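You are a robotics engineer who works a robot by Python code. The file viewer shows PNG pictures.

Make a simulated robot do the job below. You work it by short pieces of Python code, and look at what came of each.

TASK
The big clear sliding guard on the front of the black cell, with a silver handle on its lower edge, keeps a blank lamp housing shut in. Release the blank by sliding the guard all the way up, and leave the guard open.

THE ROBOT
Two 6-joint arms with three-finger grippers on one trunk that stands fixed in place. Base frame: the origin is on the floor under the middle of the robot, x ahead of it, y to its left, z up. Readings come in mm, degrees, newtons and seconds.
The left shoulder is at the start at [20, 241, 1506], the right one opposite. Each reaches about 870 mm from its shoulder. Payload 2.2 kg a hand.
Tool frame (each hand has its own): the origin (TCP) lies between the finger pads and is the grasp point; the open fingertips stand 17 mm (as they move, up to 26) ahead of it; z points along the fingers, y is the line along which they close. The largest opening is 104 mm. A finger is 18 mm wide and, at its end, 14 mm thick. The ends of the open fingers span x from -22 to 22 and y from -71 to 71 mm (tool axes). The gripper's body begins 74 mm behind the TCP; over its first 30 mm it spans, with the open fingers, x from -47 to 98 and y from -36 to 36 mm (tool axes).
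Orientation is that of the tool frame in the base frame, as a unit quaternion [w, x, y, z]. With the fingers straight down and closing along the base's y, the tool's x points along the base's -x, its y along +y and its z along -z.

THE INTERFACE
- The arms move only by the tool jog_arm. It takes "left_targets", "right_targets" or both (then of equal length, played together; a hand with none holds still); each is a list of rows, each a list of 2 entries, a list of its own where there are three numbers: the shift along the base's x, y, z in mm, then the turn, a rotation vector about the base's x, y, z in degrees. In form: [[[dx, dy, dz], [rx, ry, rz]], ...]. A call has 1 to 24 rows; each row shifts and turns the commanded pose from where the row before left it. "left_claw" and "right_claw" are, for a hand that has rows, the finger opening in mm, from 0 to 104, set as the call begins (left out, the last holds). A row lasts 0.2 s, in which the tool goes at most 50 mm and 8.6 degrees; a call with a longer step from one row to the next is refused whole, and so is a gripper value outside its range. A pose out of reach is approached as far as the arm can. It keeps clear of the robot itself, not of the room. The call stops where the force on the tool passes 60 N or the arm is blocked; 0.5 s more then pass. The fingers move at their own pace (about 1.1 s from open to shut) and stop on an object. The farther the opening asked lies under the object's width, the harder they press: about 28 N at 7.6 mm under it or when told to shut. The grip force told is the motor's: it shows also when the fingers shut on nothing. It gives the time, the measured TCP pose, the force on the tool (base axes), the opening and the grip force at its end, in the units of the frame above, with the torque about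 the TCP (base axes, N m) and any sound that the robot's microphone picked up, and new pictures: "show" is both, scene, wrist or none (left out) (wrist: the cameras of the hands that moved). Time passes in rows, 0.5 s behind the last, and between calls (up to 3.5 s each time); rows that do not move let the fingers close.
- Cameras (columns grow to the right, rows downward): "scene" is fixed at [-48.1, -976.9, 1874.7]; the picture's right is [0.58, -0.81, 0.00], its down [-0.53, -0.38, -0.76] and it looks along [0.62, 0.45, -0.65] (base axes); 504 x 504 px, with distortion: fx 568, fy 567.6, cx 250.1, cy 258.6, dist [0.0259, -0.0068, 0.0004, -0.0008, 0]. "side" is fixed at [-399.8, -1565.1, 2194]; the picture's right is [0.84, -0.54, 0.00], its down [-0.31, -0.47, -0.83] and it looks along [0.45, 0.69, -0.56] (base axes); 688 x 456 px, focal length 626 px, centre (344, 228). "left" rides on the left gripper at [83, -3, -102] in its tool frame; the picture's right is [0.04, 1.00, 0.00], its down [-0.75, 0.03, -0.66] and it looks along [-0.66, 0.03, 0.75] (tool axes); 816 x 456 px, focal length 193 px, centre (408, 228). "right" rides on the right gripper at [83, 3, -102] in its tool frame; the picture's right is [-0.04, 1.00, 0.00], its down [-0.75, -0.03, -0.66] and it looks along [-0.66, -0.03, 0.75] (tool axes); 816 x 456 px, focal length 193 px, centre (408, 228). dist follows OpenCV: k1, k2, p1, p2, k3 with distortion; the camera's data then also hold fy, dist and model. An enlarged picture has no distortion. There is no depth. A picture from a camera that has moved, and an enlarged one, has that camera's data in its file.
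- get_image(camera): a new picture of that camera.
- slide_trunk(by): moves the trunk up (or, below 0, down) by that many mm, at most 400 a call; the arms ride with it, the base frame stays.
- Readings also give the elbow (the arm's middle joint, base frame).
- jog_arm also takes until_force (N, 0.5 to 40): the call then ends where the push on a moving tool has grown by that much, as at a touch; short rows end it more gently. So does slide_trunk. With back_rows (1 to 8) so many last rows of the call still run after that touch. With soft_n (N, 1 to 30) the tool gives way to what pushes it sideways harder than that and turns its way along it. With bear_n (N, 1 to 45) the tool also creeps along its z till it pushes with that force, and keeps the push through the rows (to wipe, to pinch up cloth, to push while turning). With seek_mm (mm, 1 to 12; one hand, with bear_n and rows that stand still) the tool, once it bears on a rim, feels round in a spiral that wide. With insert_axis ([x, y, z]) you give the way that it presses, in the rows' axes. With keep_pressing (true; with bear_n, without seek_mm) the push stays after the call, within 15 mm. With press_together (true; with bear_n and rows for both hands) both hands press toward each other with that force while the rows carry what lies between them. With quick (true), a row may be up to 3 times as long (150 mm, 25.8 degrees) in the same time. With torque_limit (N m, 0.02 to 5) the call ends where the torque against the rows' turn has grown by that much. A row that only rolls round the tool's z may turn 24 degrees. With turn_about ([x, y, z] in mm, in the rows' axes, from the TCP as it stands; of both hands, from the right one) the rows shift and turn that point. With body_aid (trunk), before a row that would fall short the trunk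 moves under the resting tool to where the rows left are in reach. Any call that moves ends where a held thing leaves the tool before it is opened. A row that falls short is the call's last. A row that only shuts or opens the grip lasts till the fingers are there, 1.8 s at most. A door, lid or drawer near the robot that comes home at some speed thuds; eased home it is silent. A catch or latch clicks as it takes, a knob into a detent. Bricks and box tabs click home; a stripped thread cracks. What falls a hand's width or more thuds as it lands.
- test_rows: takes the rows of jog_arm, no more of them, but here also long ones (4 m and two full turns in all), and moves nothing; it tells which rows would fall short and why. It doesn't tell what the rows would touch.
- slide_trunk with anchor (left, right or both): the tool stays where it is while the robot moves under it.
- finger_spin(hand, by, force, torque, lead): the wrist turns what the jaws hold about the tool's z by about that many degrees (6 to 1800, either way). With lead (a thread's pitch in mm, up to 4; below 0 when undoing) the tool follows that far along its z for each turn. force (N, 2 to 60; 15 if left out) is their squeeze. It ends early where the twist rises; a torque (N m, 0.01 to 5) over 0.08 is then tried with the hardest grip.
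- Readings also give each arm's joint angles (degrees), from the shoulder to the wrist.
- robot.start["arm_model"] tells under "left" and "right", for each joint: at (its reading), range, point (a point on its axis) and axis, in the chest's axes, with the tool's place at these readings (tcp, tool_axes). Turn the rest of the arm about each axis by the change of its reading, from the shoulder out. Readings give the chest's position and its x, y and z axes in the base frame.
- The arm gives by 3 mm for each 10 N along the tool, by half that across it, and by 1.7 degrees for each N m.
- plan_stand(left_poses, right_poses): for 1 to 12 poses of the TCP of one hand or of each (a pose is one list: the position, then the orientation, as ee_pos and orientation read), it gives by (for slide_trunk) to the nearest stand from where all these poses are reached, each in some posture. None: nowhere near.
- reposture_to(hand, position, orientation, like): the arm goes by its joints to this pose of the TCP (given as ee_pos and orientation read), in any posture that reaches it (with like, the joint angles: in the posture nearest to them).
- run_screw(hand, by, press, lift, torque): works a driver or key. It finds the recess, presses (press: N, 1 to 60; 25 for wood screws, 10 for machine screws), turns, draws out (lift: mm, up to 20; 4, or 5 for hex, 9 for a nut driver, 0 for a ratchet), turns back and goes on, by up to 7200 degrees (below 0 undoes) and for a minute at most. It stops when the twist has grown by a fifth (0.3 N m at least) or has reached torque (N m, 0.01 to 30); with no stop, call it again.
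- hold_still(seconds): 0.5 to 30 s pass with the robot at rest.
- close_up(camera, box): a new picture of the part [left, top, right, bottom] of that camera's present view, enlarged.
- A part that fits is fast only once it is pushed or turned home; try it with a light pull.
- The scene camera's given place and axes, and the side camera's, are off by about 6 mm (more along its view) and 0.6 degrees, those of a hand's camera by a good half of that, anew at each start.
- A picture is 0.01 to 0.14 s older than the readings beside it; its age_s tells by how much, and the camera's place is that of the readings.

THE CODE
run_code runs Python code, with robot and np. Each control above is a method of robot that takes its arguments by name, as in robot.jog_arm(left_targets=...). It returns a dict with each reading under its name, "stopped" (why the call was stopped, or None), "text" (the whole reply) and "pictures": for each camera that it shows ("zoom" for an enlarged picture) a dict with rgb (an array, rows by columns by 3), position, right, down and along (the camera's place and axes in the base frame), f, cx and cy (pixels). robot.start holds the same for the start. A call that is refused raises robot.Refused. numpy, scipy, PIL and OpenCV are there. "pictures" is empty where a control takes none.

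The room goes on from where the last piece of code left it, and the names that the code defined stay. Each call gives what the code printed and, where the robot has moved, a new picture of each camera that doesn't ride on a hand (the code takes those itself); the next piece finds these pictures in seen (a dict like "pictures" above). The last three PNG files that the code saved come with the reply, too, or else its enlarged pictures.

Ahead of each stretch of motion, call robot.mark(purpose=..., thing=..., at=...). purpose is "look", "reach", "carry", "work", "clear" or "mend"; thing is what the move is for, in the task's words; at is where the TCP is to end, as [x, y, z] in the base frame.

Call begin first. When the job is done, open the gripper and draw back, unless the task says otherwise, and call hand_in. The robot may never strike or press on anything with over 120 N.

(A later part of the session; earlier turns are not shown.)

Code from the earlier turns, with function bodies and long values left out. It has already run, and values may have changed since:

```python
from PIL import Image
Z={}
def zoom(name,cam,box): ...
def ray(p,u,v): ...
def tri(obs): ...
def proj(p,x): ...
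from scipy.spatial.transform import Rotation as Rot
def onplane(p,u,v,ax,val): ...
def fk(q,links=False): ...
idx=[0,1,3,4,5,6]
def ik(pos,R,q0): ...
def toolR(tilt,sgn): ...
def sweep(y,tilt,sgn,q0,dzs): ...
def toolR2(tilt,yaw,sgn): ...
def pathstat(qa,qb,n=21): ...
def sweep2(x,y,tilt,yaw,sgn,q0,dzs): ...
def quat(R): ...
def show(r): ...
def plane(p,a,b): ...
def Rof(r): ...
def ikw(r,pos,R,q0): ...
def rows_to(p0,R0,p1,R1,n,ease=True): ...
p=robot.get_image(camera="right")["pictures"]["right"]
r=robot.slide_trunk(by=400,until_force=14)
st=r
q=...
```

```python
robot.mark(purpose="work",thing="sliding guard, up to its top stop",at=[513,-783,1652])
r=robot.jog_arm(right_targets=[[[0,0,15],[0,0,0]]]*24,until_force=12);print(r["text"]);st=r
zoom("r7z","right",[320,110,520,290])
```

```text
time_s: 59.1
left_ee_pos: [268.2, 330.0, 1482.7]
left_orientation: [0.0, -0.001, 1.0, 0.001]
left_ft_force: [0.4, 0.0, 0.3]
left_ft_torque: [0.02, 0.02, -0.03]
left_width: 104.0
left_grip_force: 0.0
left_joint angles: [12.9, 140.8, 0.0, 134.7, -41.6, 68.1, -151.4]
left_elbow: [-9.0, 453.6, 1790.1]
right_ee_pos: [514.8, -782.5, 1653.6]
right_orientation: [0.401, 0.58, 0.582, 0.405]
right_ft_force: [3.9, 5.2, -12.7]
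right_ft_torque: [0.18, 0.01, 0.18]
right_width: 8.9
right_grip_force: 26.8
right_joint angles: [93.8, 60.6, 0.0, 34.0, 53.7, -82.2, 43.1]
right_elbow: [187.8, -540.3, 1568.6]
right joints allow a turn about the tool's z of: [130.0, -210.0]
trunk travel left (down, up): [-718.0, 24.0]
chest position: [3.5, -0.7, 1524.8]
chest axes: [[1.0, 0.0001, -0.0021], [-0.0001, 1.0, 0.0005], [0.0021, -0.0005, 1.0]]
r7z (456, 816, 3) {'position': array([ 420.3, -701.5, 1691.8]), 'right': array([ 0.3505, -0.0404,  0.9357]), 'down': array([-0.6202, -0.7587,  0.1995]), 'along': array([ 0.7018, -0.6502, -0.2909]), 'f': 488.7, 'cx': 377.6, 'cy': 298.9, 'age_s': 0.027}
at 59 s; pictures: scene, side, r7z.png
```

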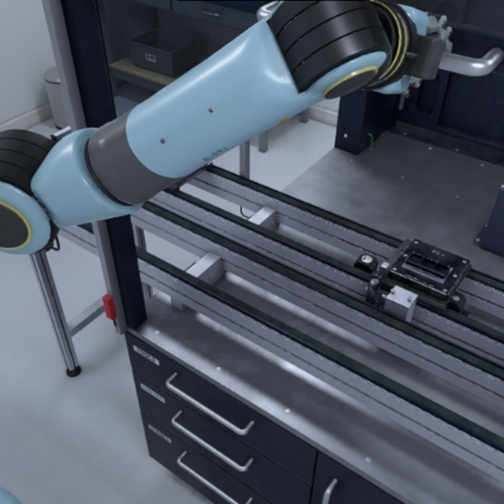

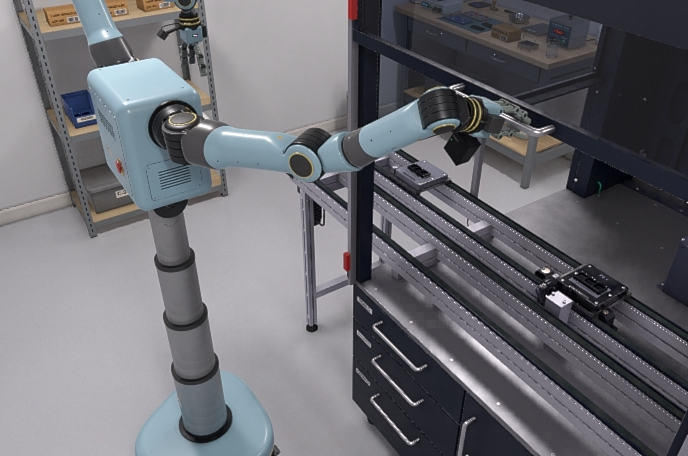

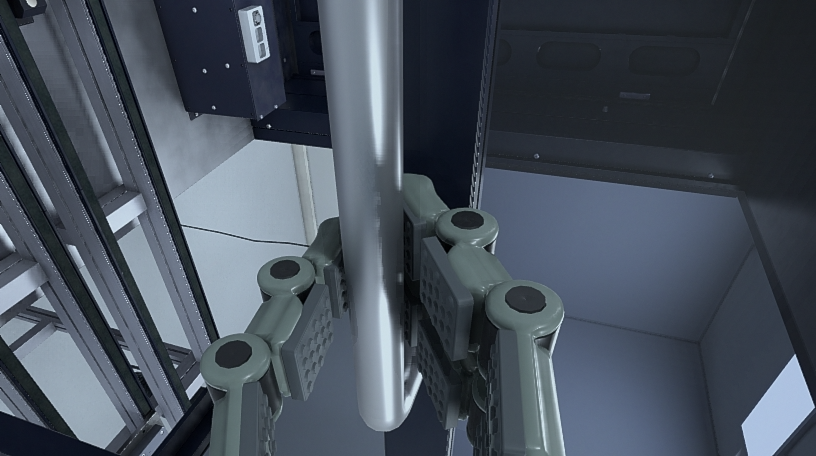

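```python
q=np.array(st["right_joint angles"])
for k in range(0,21,2):
    R=Rot.from_rotvec([0,-np.radians(2*k),0]).as_matrix()@Rof(st)
    q,e=ikw(st,np.array(st["right_ee_pos"])+[0,0,10*k],R,q);print(k,q[idx].round(0),round(e,1))
print(robot.test_rows(right_targets=[[[0,0,10],[0,-2,0]]]*20)["text"])
p=robot.get_image(camera="right")["pictures"]["right"];Z["r7"]=p;Image.fromarray(p["rgb"]).save("r7.png")
zoom("d7","side",[320,0,560,160])
```

```text
0 [ 94.  61.  34.  53. -82.  43.] 0.0
2 [ 95.  61.  34.  56. -80.  43.] 0.0
4 [ 96.  61.  34.  58. -78.  43.] 0.0
6 [ 98.  60.  34.  59. -76.  42.] 0.0
8 [100.  60.  33.  61. -74.  41.] 0.0
10 [102.  59.  31.  63. -72.  39.] 0.0
12 [105.  59.  29.  64. -70.  37.] 0.0
14 [108.  58.  26.  65. -67.  34.] 0.0
16 [113.  57.  22.  65. -65.  31.] 0.0
18 [123.  55.  11.  64. -61.  23.] 0.4
20 [123.  55.  11.  68. -59.  21.] 4.0
right hand would fall short: row 19, 20 (row 19: the arm is stretched; short by 10.0 mm and 2.0 degrees; no clear posture reaches the last pose from here; it does with the tool turned by [7.0, -21.0, -20.0] degrees about the base axes; with body_aid the robot looks for a place from which the rows are in reach)
d7 (456, 688, 3) {'position': array([ -399.8, -1565.1,  2194. ]), 'right': array([ 0.839 , -0.5442,  0.    ]), 'down': array([-0.3064, -0.4723, -0.8265]), 'along': array([ 0.4497,  0.6934, -0.563 ]), 'f': 1785.3, 'cx': 70.4, 'cy': 649.8, 'age_s': 0.031}
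at 59 s; pictures: scene, side, r7.png, d7.png
```

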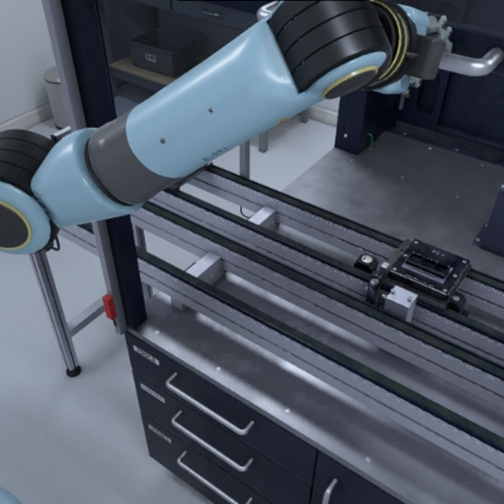

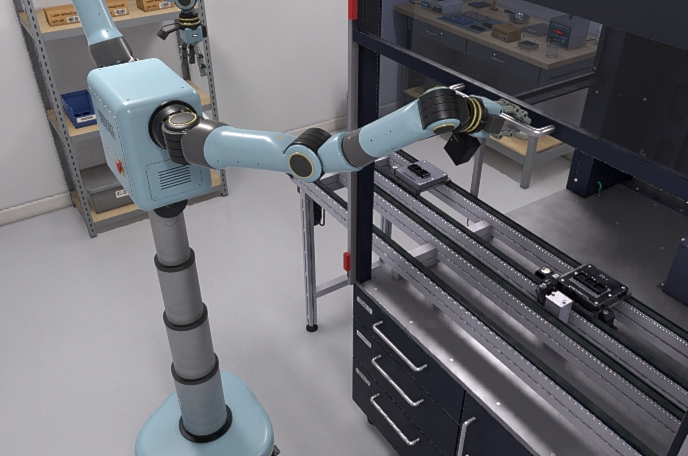

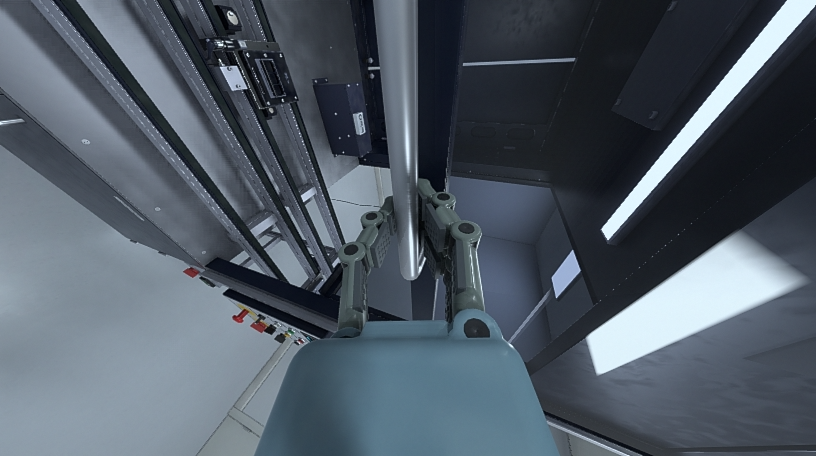

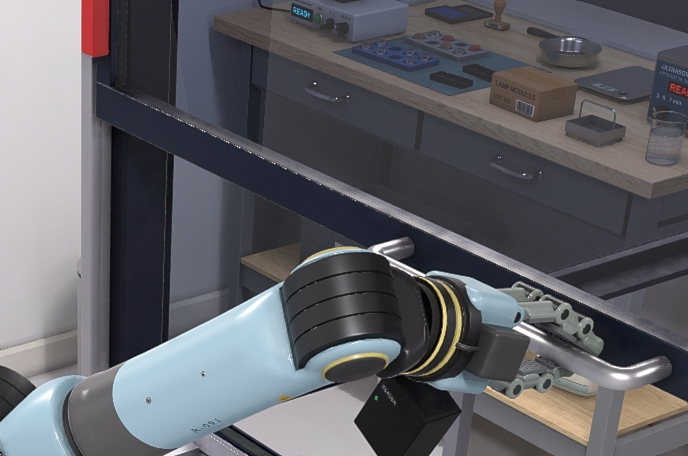

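```python
robot.mark(purpose="work",thing="sliding guard, up to its top stop",at=[514,-783,1803])
r=robot.jog_arm(right_targets=[[[0,0,10],[0,-2,0]]]*15,until_force=13);print(r["text"]);st=r
zoom("r8z","right",[320,110,520,290])
```

```text
time_s: 60.1
left_ee_pos: [267.7, 330.5, 1482.7]
left_orientation: [0.0, -0.001, 1.0, 0.001]
left_ft_force: [-0.4, -0.6, 0.3]
left_ft_torque: [0.01, 0.02, 0.03]
left_width: 104.0
left_grip_force: 0.0
left_joint angles: [12.9, 140.9, 0.0, 134.7, -41.6, 68.1, -151.5]
left_elbow: [-10.2, 459.1, 1795.5]
right_ee_pos: [515.1, -782.5, 1653.8]
right_orientation: [0.401, 0.578, 0.582, 0.408]
right_ft_force: [2.6, 7.3, -12.9]
right_ft_torque: [-0.06, 0.01, -0.01]
right_width: 9.2
right_grip_force: 26.4
right_joint angles: [94.5, 60.5, 0.0, 33.2, 53.4, -82.0, 42.6]
right_elbow: [189.3, -539.4, 1570.8]
right joints allow a turn about the tool's z of: [130.0, -210.0]
trunk travel left (down, up): [-717.0, 25.0]
chest position: [3.6, -0.7, 1524.3]
chest axes: [[1.0, 0.0001, -0.0017], [-0.0001, 1.0, 0.0001], [0.0017, -0.0001, 1.0]]
stopped in row 2 (right hand): the force on the tool changed by as much as was asked; the commanded pose now lies on the row's line, as far along as the tool got
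r8z (456, 816, 3) {'position': array([ 419.8, -701.3, 1691.2]), 'right': array([ 0.3468, -0.0407,  0.9371]), 'down': array([-0.6173, -0.7621,  0.1954]), 'along': array([ 0.7061, -0.6463, -0.2894]), 'f': 488.7, 'cx': 377.6, 'cy': 298.9, 'age_s': 0.019}
at 60 s; pictures: scene, side, r8z.png
```

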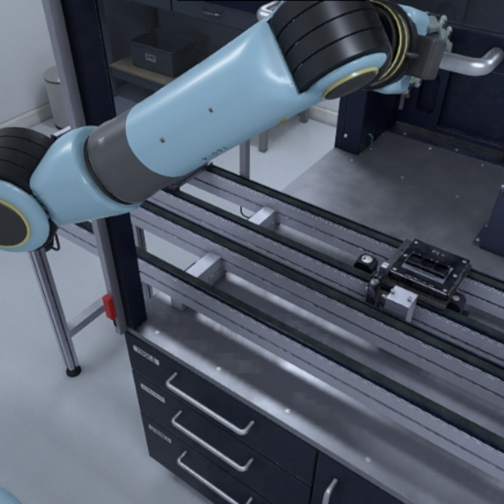

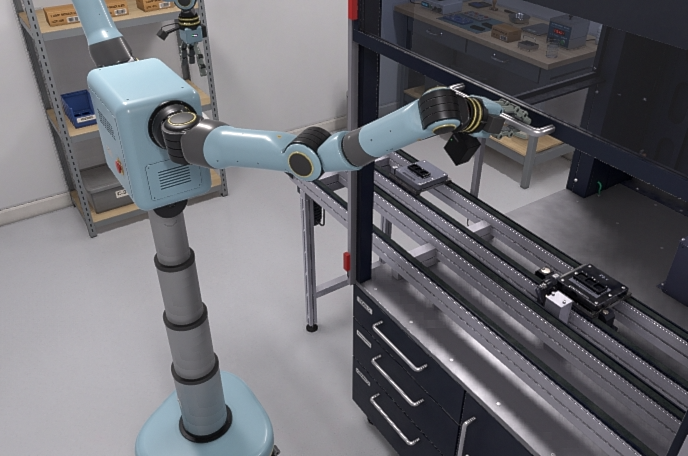

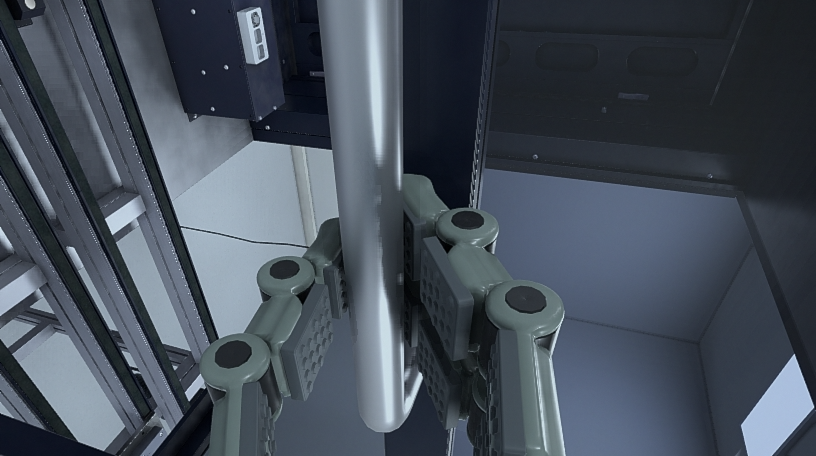

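```python
r=robot.hold_still(seconds=0.5);show(r)
robot.mark(purpose="work",thing="sliding guard, up to its top stop",at=[514,-783,1790])
rows=[[[0,0,d],[0,-0.2*d,0]] for d in [1,1.5,2,2,2,2,2.5,3,4,5]+[8]*14]
r=robot.jog_arm(right_targets=rows,until_force=22);print(r["text"]);st=r
zoom("r9z","right",[320,110,520,290])
```

```text
None
  time_s 60.6
  right_ee_pos [515.3, -782.5, 1653.7]
  right_orientation [0.401, 0.578, 0.582, 0.408]
  right_ft_force [3.2, 7.0, -12.5]
  right_ft_torque [0.01, -0.01, 0.0]
  right_width 9.2
  right_grip_force 26.6
  right_joint angles [94.5, 60.5, 0.0, 33.2, 53.5, -82.0, 42.6]
  chest position [3.8, -0.6, 1524.2]
  trunk travel left (down, up) [-717.0, 25.0]
time_s: 62.3
left_ee_pos: [268.1, 332.0, 1481.7]
left_orientation: [0.0, -0.001, 1.0, 0.0]
left_ft_force: [0.4, -0.7, 0.4]
left_ft_torque: [-0.04, -0.02, -0.02]
left_width: 104.0
left_grip_force: 0.1
left_joint angles: [12.9, 140.9, 0.0, 134.7, -41.6, 68.1, -151.5]
left_elbow: [-9.4, 458.6, 1795.0]
right_ee_pos: [515.2, -782.8, 1650.7]
right_orientation: [0.405, 0.575, 0.579, 0.414]
right_ft_force: [2.6, 8.4, -12.8]
right_ft_torque: [0.03, -0.02, -0.14]
right_width: 9.2
right_grip_force: 26.4
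right_joint angles: [93.0, 61.0, 0.0, 34.0, 55.8, -81.2, 42.8]
right_elbow: [183.1, -539.9, 1566.7]
right joints allow a turn about the tool's z of: [120.0, -210.0]
trunk travel left (down, up): [-717.0, 25.0]
chest position: [3.8, -0.7, 1524.3]
chest axes: [[1.0, 0.0003, -0.0017], [-0.0003, 1.0, 0.0], [0.0017, 0.0, 1.0]]
stopped in row 6 (right hand): the force on the tool changed by as much as was asked; the commanded pose now lies on the row's line, as far along as the tool got
r9z (456, 816, 3) {'position': array([ 420.3, -703.2, 1690.2]), 'right': array([ 0.3296, -0.0437,  0.9431]), 'down': array([-0.6203, -0.763 ,  0.1814]), 'along': array([ 0.7117, -0.6448, -0.2785]), 'f': 488.7, 'cx': 377.6, 'cy': 298.9, 'age_s': 0.02}
at 62 s; pictures: scene, side, r9z.png
```

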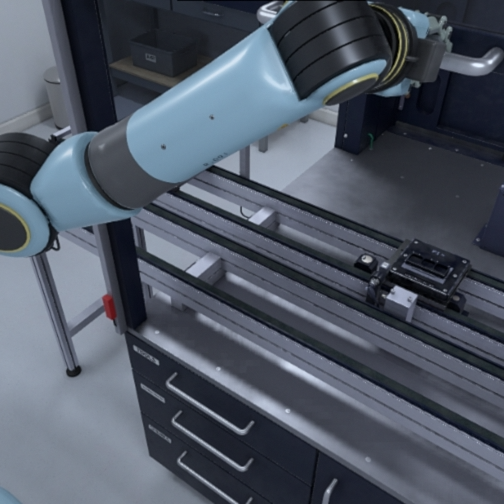

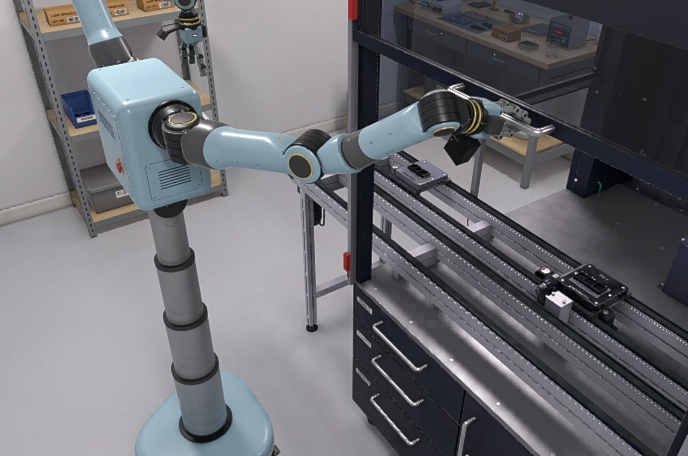

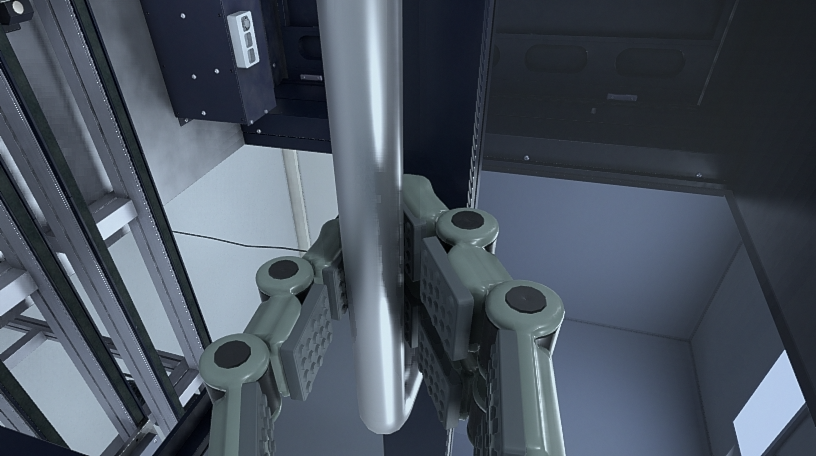

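```python
import cv2
zoom("d9","side",[320,0,560,160])
def shift(a,b,box):
    l,t,r_,bt=box
    A=cv2.cvtColor(Z[a]["rgb"],cv2.COLOR_RGB2GRAY).astype(np.float32);B=cv2.cvtColor(Z[b]["rgb"],cv2.COLOR_RGB2GRAY).astype(np.float32)
    T=A[t:bt,l:r_];res=cv2.matchTemplate(B[max(t-15,0):bt+15,l-15:r_+15],T,cv2.TM_CCOEFF_NORMED)
    _,m,_,(x,y)=cv2.minMaxLoc(res)
    f=lambda a,b,c:0.5*(a-c)/(a-2*b+c)
    return x-15+f(*res[y,x-1:x+2]),y-min(15,t)+f(*res[y-1:y+2,x]),m
print("handle end",shift("d7","d9",(620,350,672,392)))
print("red",shift("d7","d9",(70,35,125,125)))
print("bg",shift("d7","d9",(480,60,580,125)))
print(proj(Z["d9"],[515,-846,1654])-proj(Z["d9"],[515,-846,1644]))
zoom("r9y","right",[500,300,816,456])
zoom("d9b","side",[330,0,420,70])
```

```text
d9 (456, 688, 3) {'position': array([ -399.8, -1565.1,  2194. ]), 'right': array([ 0.839 , -0.5442,  0.    ]), 'down': array([-0.3064, -0.4723, -0.8265]), 'along': array([ 0.4497,  0.6934, -0.563 ]), 'f': 1785.3, 'cx': 70.4, 'cy': 649.8, 'age_s': 0.024}
handle end (np.float32(-0.4388723), np.float32(-0.3920145), 0.9842770099639893)
red (np.float32(0.013721832), np.float32(-0.24734785), 0.9988324046134949)
bg (np.float32(-0.010309189), np.float32(0.010199623), 0.9983139038085938)
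[  2.55358842 -13.27658233]
r9y (456, 816, 3) {'position': array([ 420.3, -703.2, 1690.2]), 'right': array([ 0.3296, -0.0437,  0.9431]), 'down': array([-0.6203, -0.763 ,  0.1814]), 'along': array([ 0.7117, -0.6448, -0.2785]), 'f': 498.1, 'cx': -237.6, 'cy': -132.8, 'age_s': 0.02}
d9b (456, 688, 3) {'position': array([ -399.8, -1565.1,  2194. ]), 'right': array([ 0.839 , -0.5442,  0.    ]), 'down': array([-0.3064, -0.4723, -0.8265]), 'along': array([ 0.4497,  0.6934, -0.563 ]), 'f': 4080.7, 'cx': 142.1, 'cy': 1485.3, 'age_s': 0.024}
at 62 s; pictures: d9.png, r9y.png, d9b.png
```

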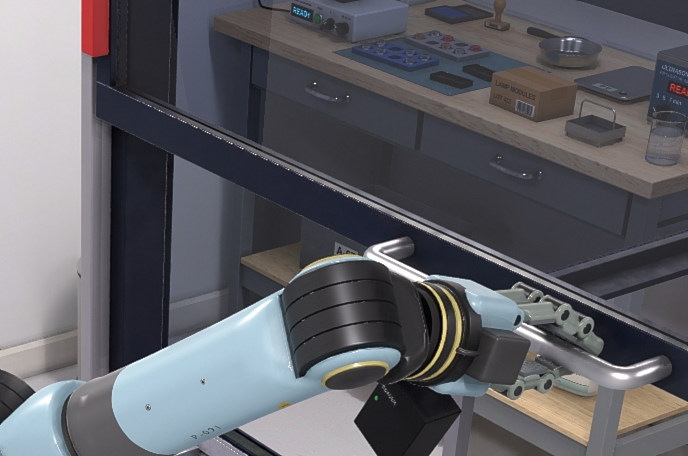

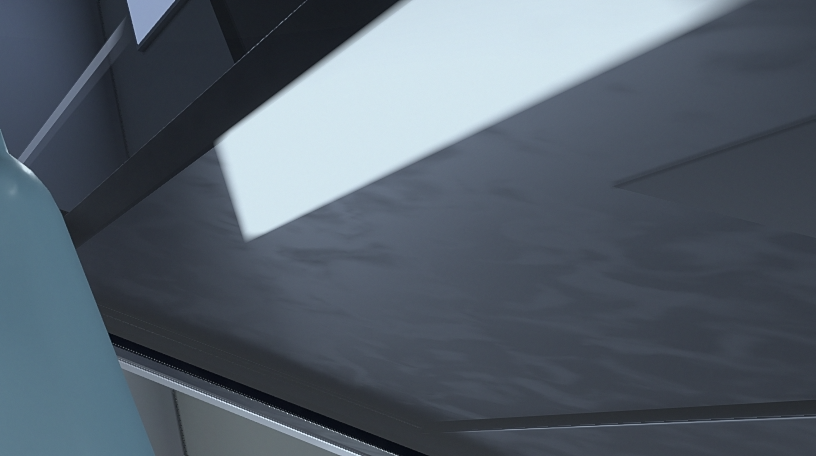

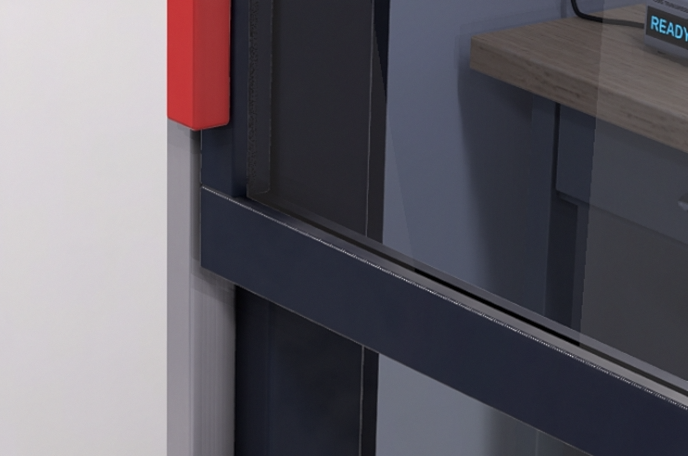

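```python
robot.mark(purpose="work",thing="sliding guard: check that it holds itself and is at its top stop",at=[515,-783,1633])
r=robot.jog_arm(right_targets=[[[0,0,-2.5],[0,0,0]]]*8+[[[0,0,0],[0,0,0]]]*2,until_force=36);print(r["text"]);st=r
zoom("d10","side",[320,0,560,160])
def shift(a,b,box,m=40):
    l,t,r_,bt=box
    A=cv2.cvtColor(Z[a]["rgb"],cv2.COLOR_RGB2GRAY).astype(np.float32);B=cv2.cvtColor(Z[b]["rgb"],cv2.COLOR_RGB2GRAY).astype(np.float32)
    T=A[t:bt,l:r_];t0=max(t-m,0);res=cv2.matchTemplate(B[t0:bt+m,l-14:r_+14],T,cv2.TM_CCOEFF_NORMED)
    _,mm,_,(x,y)=cv2.minMaxLoc(res)
    f=lambda a,b,c:0.5*(a-c)/(a-2*b+c)
    dy=y+t0-t+(f(*res[y-1:y+2,x]) if 0<y<res.shape[0]-1 else 0)
    return round(float(-dy/1.328),1),round(mm,3)
print("guard moved (mm up)",shift("d9","d10",(620,350,672,392)))
```

```text
time_s: 64.5
left_ee_pos: [268.9, 331.5, 1482.4]
left_orientation: [0.0, -0.001, 1.0, 0.0]
left_ft_force: [-0.1, 0.0, 0.1]
left_mean force: [0.11, 0.1, 0.17]
left_ft_torque: [-0.02, 0.02, 0.02]
left_width: 104.0
left_grip_force: 0.0
left_joint angles: [12.9, 140.8, 0.0, 134.7, -41.6, 68.1, -151.4]
left_elbow: [-8.5, 455.8, 1794.0]
right_ee_pos: [516.7, -783.3, 1641.5]
right_orientation: [0.415, 0.568, 0.572, 0.421]
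right_ft_force: [13.5, -2.8, 12.8]
right_mean force: [12.95, -2.3, 12.63]
right_ft_torque: [0.27, -0.01, -0.01]
right_width: 9.9
right_grip_force: 25.0
right_joint angles: [85.3, 63.2, 0.0, 38.5, 63.3, -78.4, 44.3]
right_elbow: [177.6, -547.1, 1541.6]
right joints allow a turn about the tool's z of: [120.0, -210.0]
trunk travel left (down, up): [-717.0, 25.0]
chest position: [2.2, 1.9, 1525.7]
chest axes: [[1.0, 0.0002, -0.002], [-0.0002, 1.0, -0.0005], [0.002, 0.0005, 1.0]]
d10 (456, 688, 3) {'position': array([ -399.8, -1565.1,  2194. ]), 'right': array([ 0.839 , -0.5442,  0.    ]), 'down': array([-0.3064, -0.4723, -0.8265]), 'along': array([ 0.4497,  0.6934, -0.563 ]), 'f': 1785.3, 'cx': 70.4, 'cy': 649.8, 'age_s': 0.031}
guard moved (mm up) (-10.5, 0.992)
at 64 s; pictures: scene, side, d10.png
```

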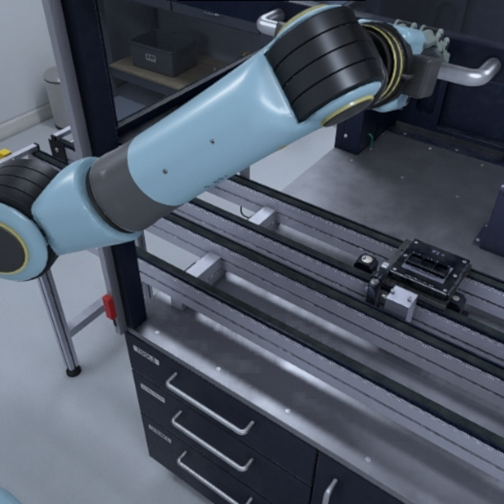

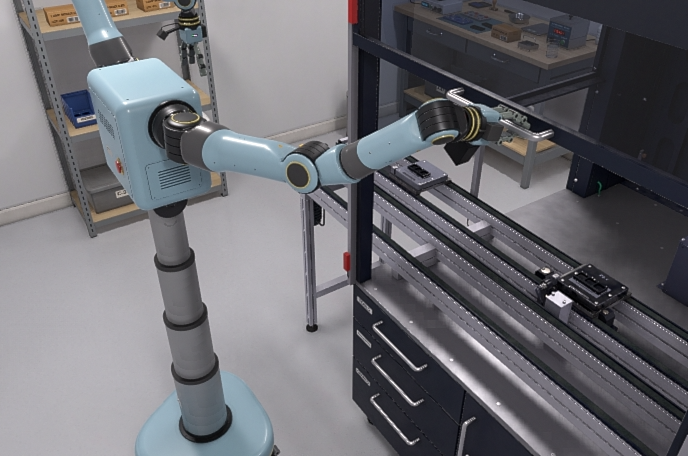

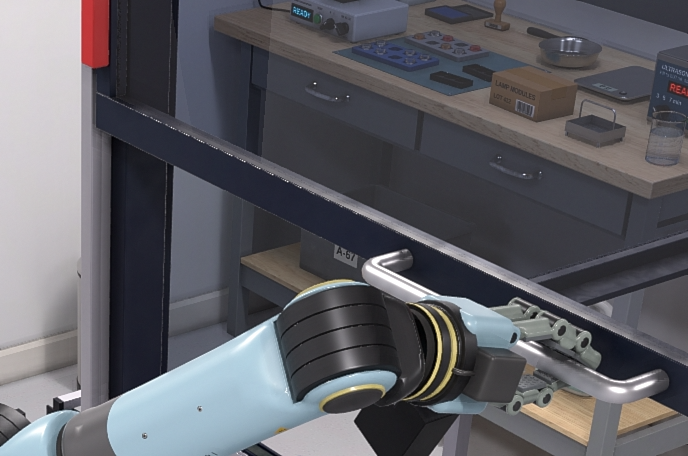

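```python
robot.mark(purpose="work",thing="sliding guard, up to its top stop",at=[515,-783,1655])
r=robot.jog_arm(right_targets=[[[0,0,2.5],[0,0,0]]]*22,until_force=39);print(r["text"]);st=r
zoom("d11","side",[320,0,560,160])
print("guard vs earlier top (mm up)",shift("d9","d11",(620,350,672,392)))
```

```text
time_s: 68.0
left_ee_pos: [268.7, 327.6, 1480.5]
left_orientation: [0.0, -0.001, 1.0, 0.001]
left_ft_force: [-0.4, -0.7, -0.3]
left_ft_torque: [-0.02, 0.01, 0.01]
left_width: 104.0
left_grip_force: 0.0
left_joint angles: [12.9, 140.9, 0.0, 134.7, -41.6, 68.1, -151.4]
left_elbow: [-10.9, 457.3, 1793.7]
right_ee_pos: [516.0, -782.5, 1653.0]
right_orientation: [0.399, 0.577, 0.582, 0.411]
right_ft_force: [2.4, 6.3, -15.5]
right_ft_torque: [-0.07, 0.0, 0.09]
right_width: 9.3
right_grip_force: 26.3
right_joint angles: [95.2, 60.2, 0.0, 32.3, 53.3, -82.1, 42.1]
right_elbow: [186.9, -540.0, 1570.1]
right joints allow a turn about the tool's z of: [130.0, -210.0]
trunk travel left (down, up): [-717.0, 25.0]
chest position: [2.4, -1.3, 1524.9]
chest axes: [[1.0, 0.0, -0.0018], [0.0, 1.0, 0.0007], [0.0018, -0.0007, 1.0]]
stopped in row 15 (right hand): the force on the tool changed by as much as was asked; the commanded pose now lies on the row's line, as far along as the tool got
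d11 (456, 688, 3) {'position': array([ -399.8, -1565.1,  2194. ]), 'right': array([ 0.839 , -0.5442,  0.    ]), 'down': array([-0.3064, -0.4723, -0.8265]), 'along': array([ 0.4497,  0.6934, -0.563 ]), 'f': 1785.3, 'cx': 70.4, 'cy': 649.8, 'age_s': 0.023}
guard vs earlier top (mm up) (0.0, 0.999)
at 68 s; pictures: scene, side, d11.png
```

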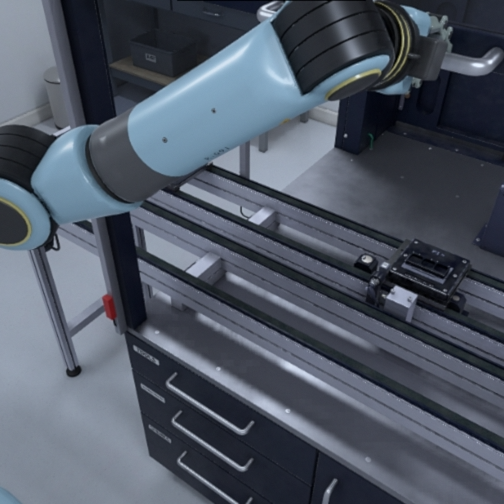

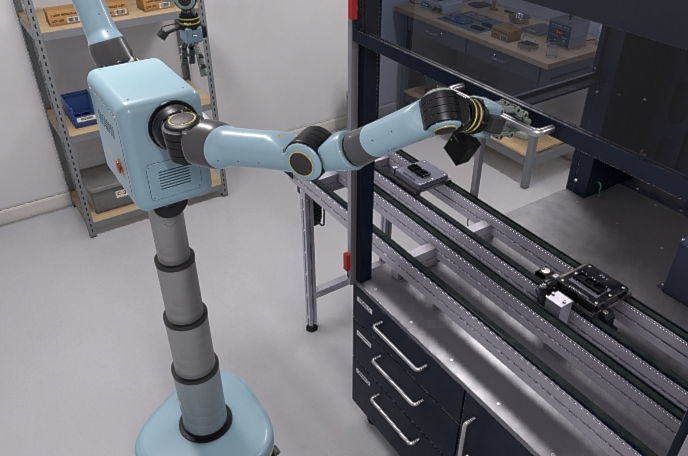

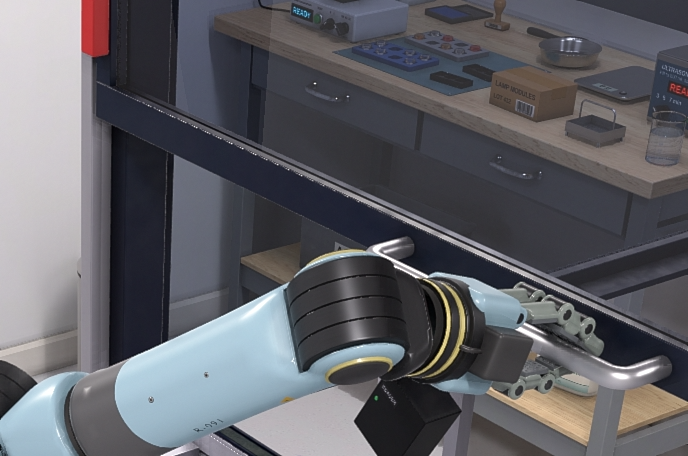

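```python
Rn=Rof(st);p0=np.array(st["right_ee_pos"]);ax=Rn[:,2];print(ax)
q=np.array(st["right_joint angles"])
for d in range(0,141,20):
    q,e=ikw(st,p0-d*ax,Rn,q);print(d,q[idx].round(0),round(e,1))
back=[[(-d*ax).round(2).tolist(),[0,0,0]] for d in [6,12,18,22,22,20,14,6]]
print(robot.test_rows(right_targets=back)["text"])
```

```text
[ 0.93894126  0.01796204 -0.34360831]
0 [ 95.  60.  33.  53. -82.  42.] 0.0
20 [ 92.  63.  37.  57. -84.  45.] 0.0
40 [ 90.  65.  41.  59. -86.  47.] 0.0
60 [ 89.  67.  44.  62. -88.  49.] 0.0
80 [ 88.  69.  46.  64. -90.  50.] 0.0
100 [ 87.  71.  48.  66. -91.  51.] 0.0
120 [ 87.  73.  50.  67. -93.  52.] 0.0
140 [ 87.  74.  51.  68. -95.  53.] 0.0
every row is in reach
at 68 s; pictures: scene, side
```

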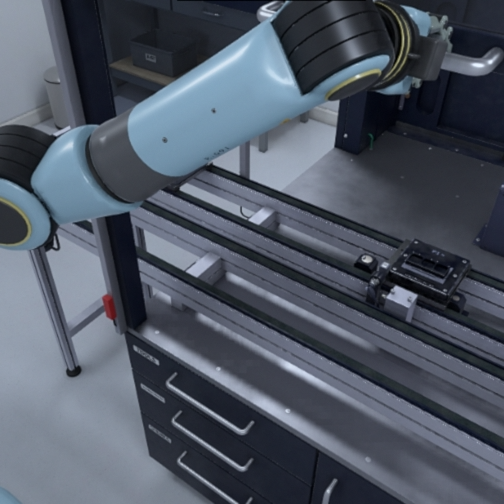

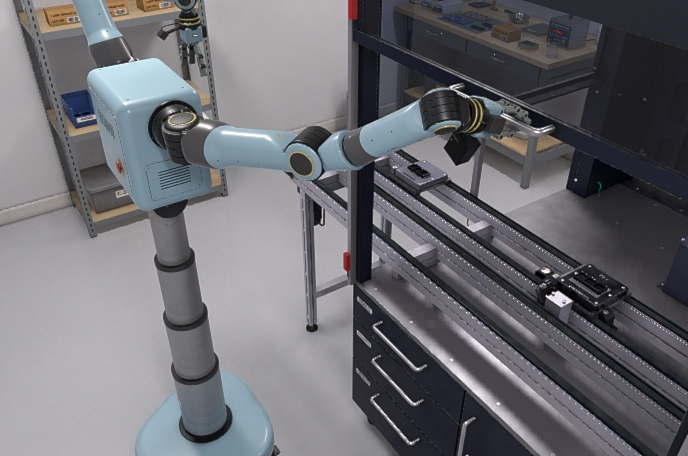

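```python
robot.mark(purpose="clear",thing="silver handle of the sliding guard",at=(p0-130*ax).round(0).tolist())
r=robot.jog_arm(right_targets=[[[0,0,0],[0,0,0]]],right_claw=46);show(r)
if r["right_width"]>38 and np.linalg.norm(r["right_ft_force"])<6:
    back=[[(-d*ax).round(2).tolist(),[0,0,0]] for d in [7,14,20,24,24,20,14,7]]
    r=robot.jog_arm(right_targets=back,right_claw=70);print(r["text"])
st=r
zoom("d12","side",[320,0,560,160])
print("guard vs top (mm up)",shift("d9","d12",(620,350,672,392)))
p=robot.get_image(camera="right")["pictures"]["right"];Image.fromarray(p["rgb"]).save("r12.png")
```

```text
None
  time_s 69.5
  right_ee_pos [513.5, -782.2, 1653.6]
  right_orientation [0.399, 0.576, 0.582, 0.412]
  right_ft_force [0.1, -0.6, -0.1]
  right_ft_torque [-0.01, 0.0, 0.04]
  right_width 46.0
  right_grip_force 0.1
  right_joint angles [95.2, 60.3, 0.0, 32.2, 53.4, -82.0, 42.1]
  chest position [-0.7, -1.4, 1524.7]
  trunk travel left (down, up) [-717.0, 25.0]
time_s: 71.6
left_ee_pos: [264.8, 329.8, 1482.8]
left_orientation: [0.0, 0.0, 1.0, 0.001]
left_ft_force: [-0.1, 0.3, -0.1]
left_ft_torque: [0.01, 0.01, 0.02]
left_width: 104.0
left_grip_force: 0.0
left_joint angles: [12.9, 141.1, 0.0, 134.7, -41.4, 68.0, -151.6]
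left_elbow: [-11.5, 457.0, 1795.0]
right_ee_pos: [391.4, -785.8, 1700.0]
right_orientation: [0.399, 0.576, 0.582, 0.412]
right_ft_force: [0.0, 0.2, 0.4]
right_ft_torque: [-0.01, 0.0, -0.01]
right_width: 69.7
right_grip_force: 0.0
right_joint angles: [88.8, 73.1, 0.0, 49.3, 66.1, -94.4, 51.6]
right_elbow: [119.9, -570.2, 1555.5]
right joints allow a turn about the tool's z of: [120.0, -220.0]
trunk travel left (down, up): [-717.0, 25.0]
chest position: [0.4, -1.2, 1524.9]
chest axes: [[1.0, 0.0, -0.0002], [0.0, 1.0, 0.0001], [0.0002, -0.0001, 1.0]]
d12 (456, 688, 3) {'position': array([ -399.8, -1565.1,  2194. ]), 'right': array([ 0.839 , -0.5442,  0.    ]), 'down': array([-0.3064, -0.4723, -0.8265]), 'along': array([ 0.4497,  0.6934, -0.563 ]), 'f': 1785.3, 'cx': 70.4, 'cy': 649.8, 'age_s': 0.028}
guard vs top (mm up) (0.0, 0.999)
at 72 s; pictures: scene, side, d12.png, r12.png
```

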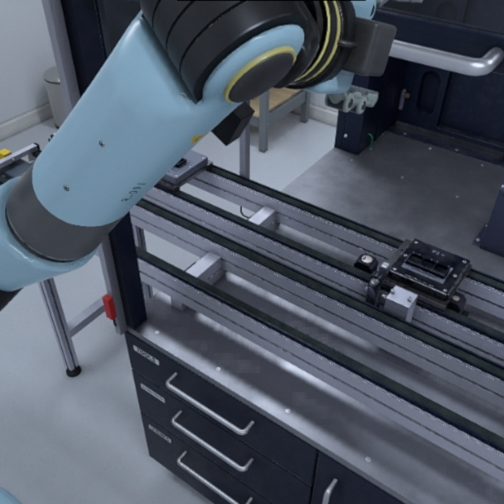

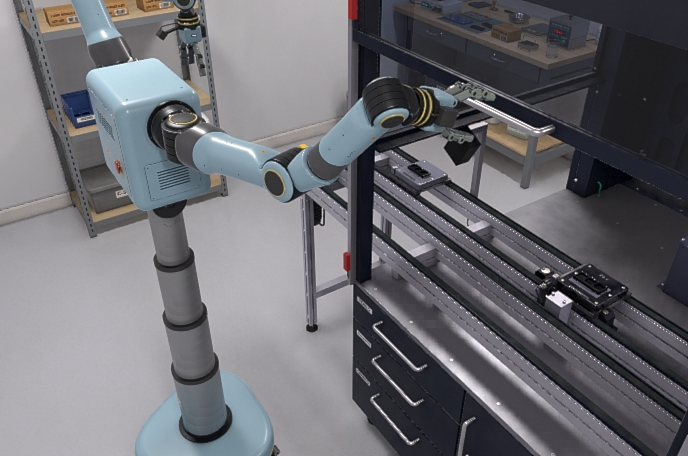

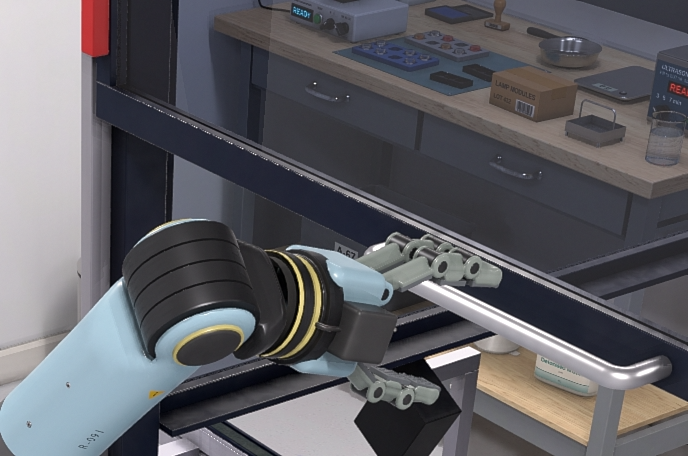

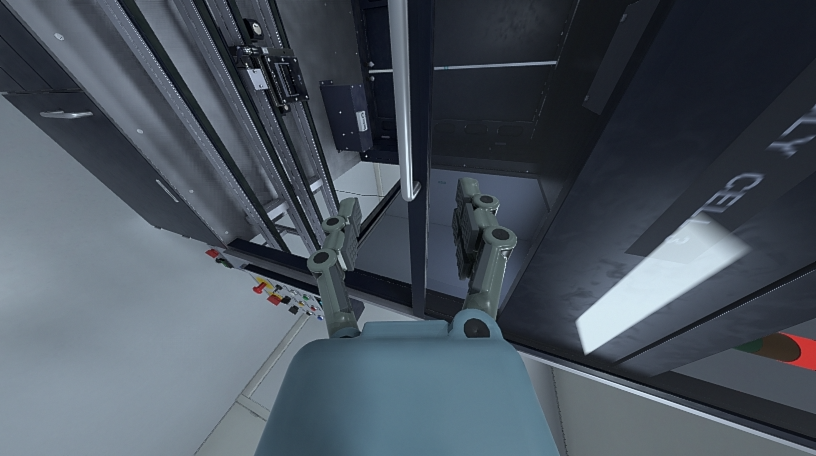

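```python
r=robot.hold_still(seconds=3)
zoom("d13","side",[320,0,560,160])
print("guard vs top (mm up)",shift("d9","d13",(620,350,672,392)))
zoom("s13","scene",[340,220,504,340])
```

```text
d13 (456, 688, 3) {'position': array([ -399.8, -1565.1,  2194. ]), 'right': array([ 0.839 , -0.5442,  0.    ]), 'down': array([-0.3064, -0.4723, -0.8265]), 'along': array([ 0.4497,  0.6934, -0.563 ]), 'f': 1785.3, 'cx': 70.4, 'cy': 649.8, 'age_s': 0.049}
guard vs top (mm up) (0.0, 0.999)
s13 (504, 504, 3) {'position': array([ -48.1, -976.9, 1874.7]), 'right': array([ 0.585 , -0.8111,  0.    ]), 'down': array([-0.5252, -0.3788, -0.7621]), 'along': array([ 0.6181,  0.4458, -0.6475]), 'f': 1754.9, 'cx': -277.5, 'cy': 185.8, 'age_s': 0.023}
at 75 s; pictures: scene, side, d13.png, s13.png
```

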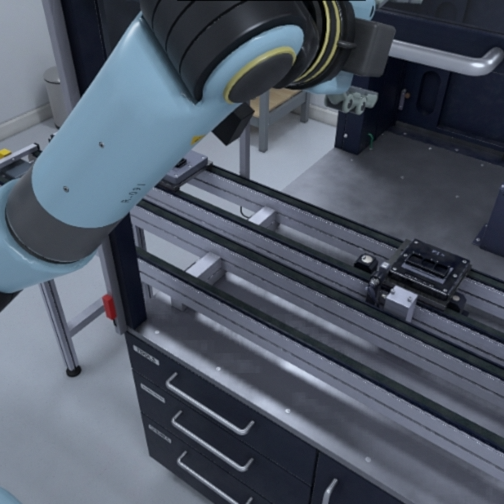

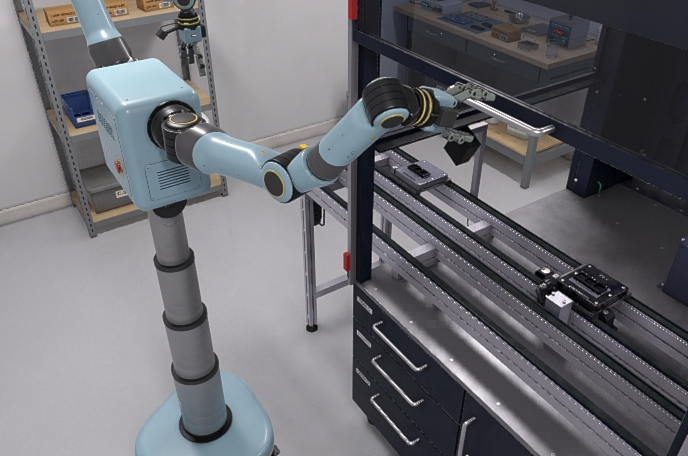

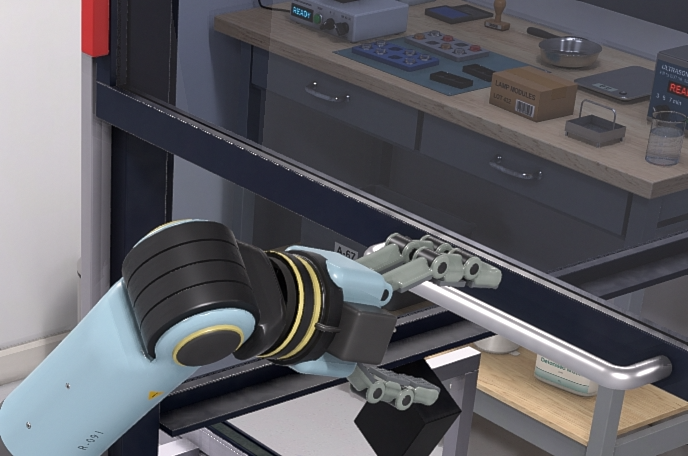

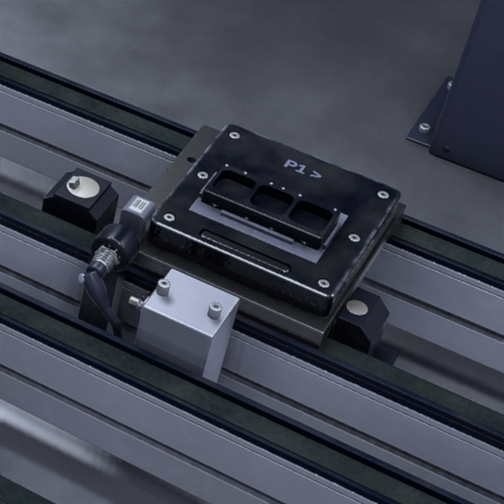

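Request:
hand_in()

```text
Handed in.
```

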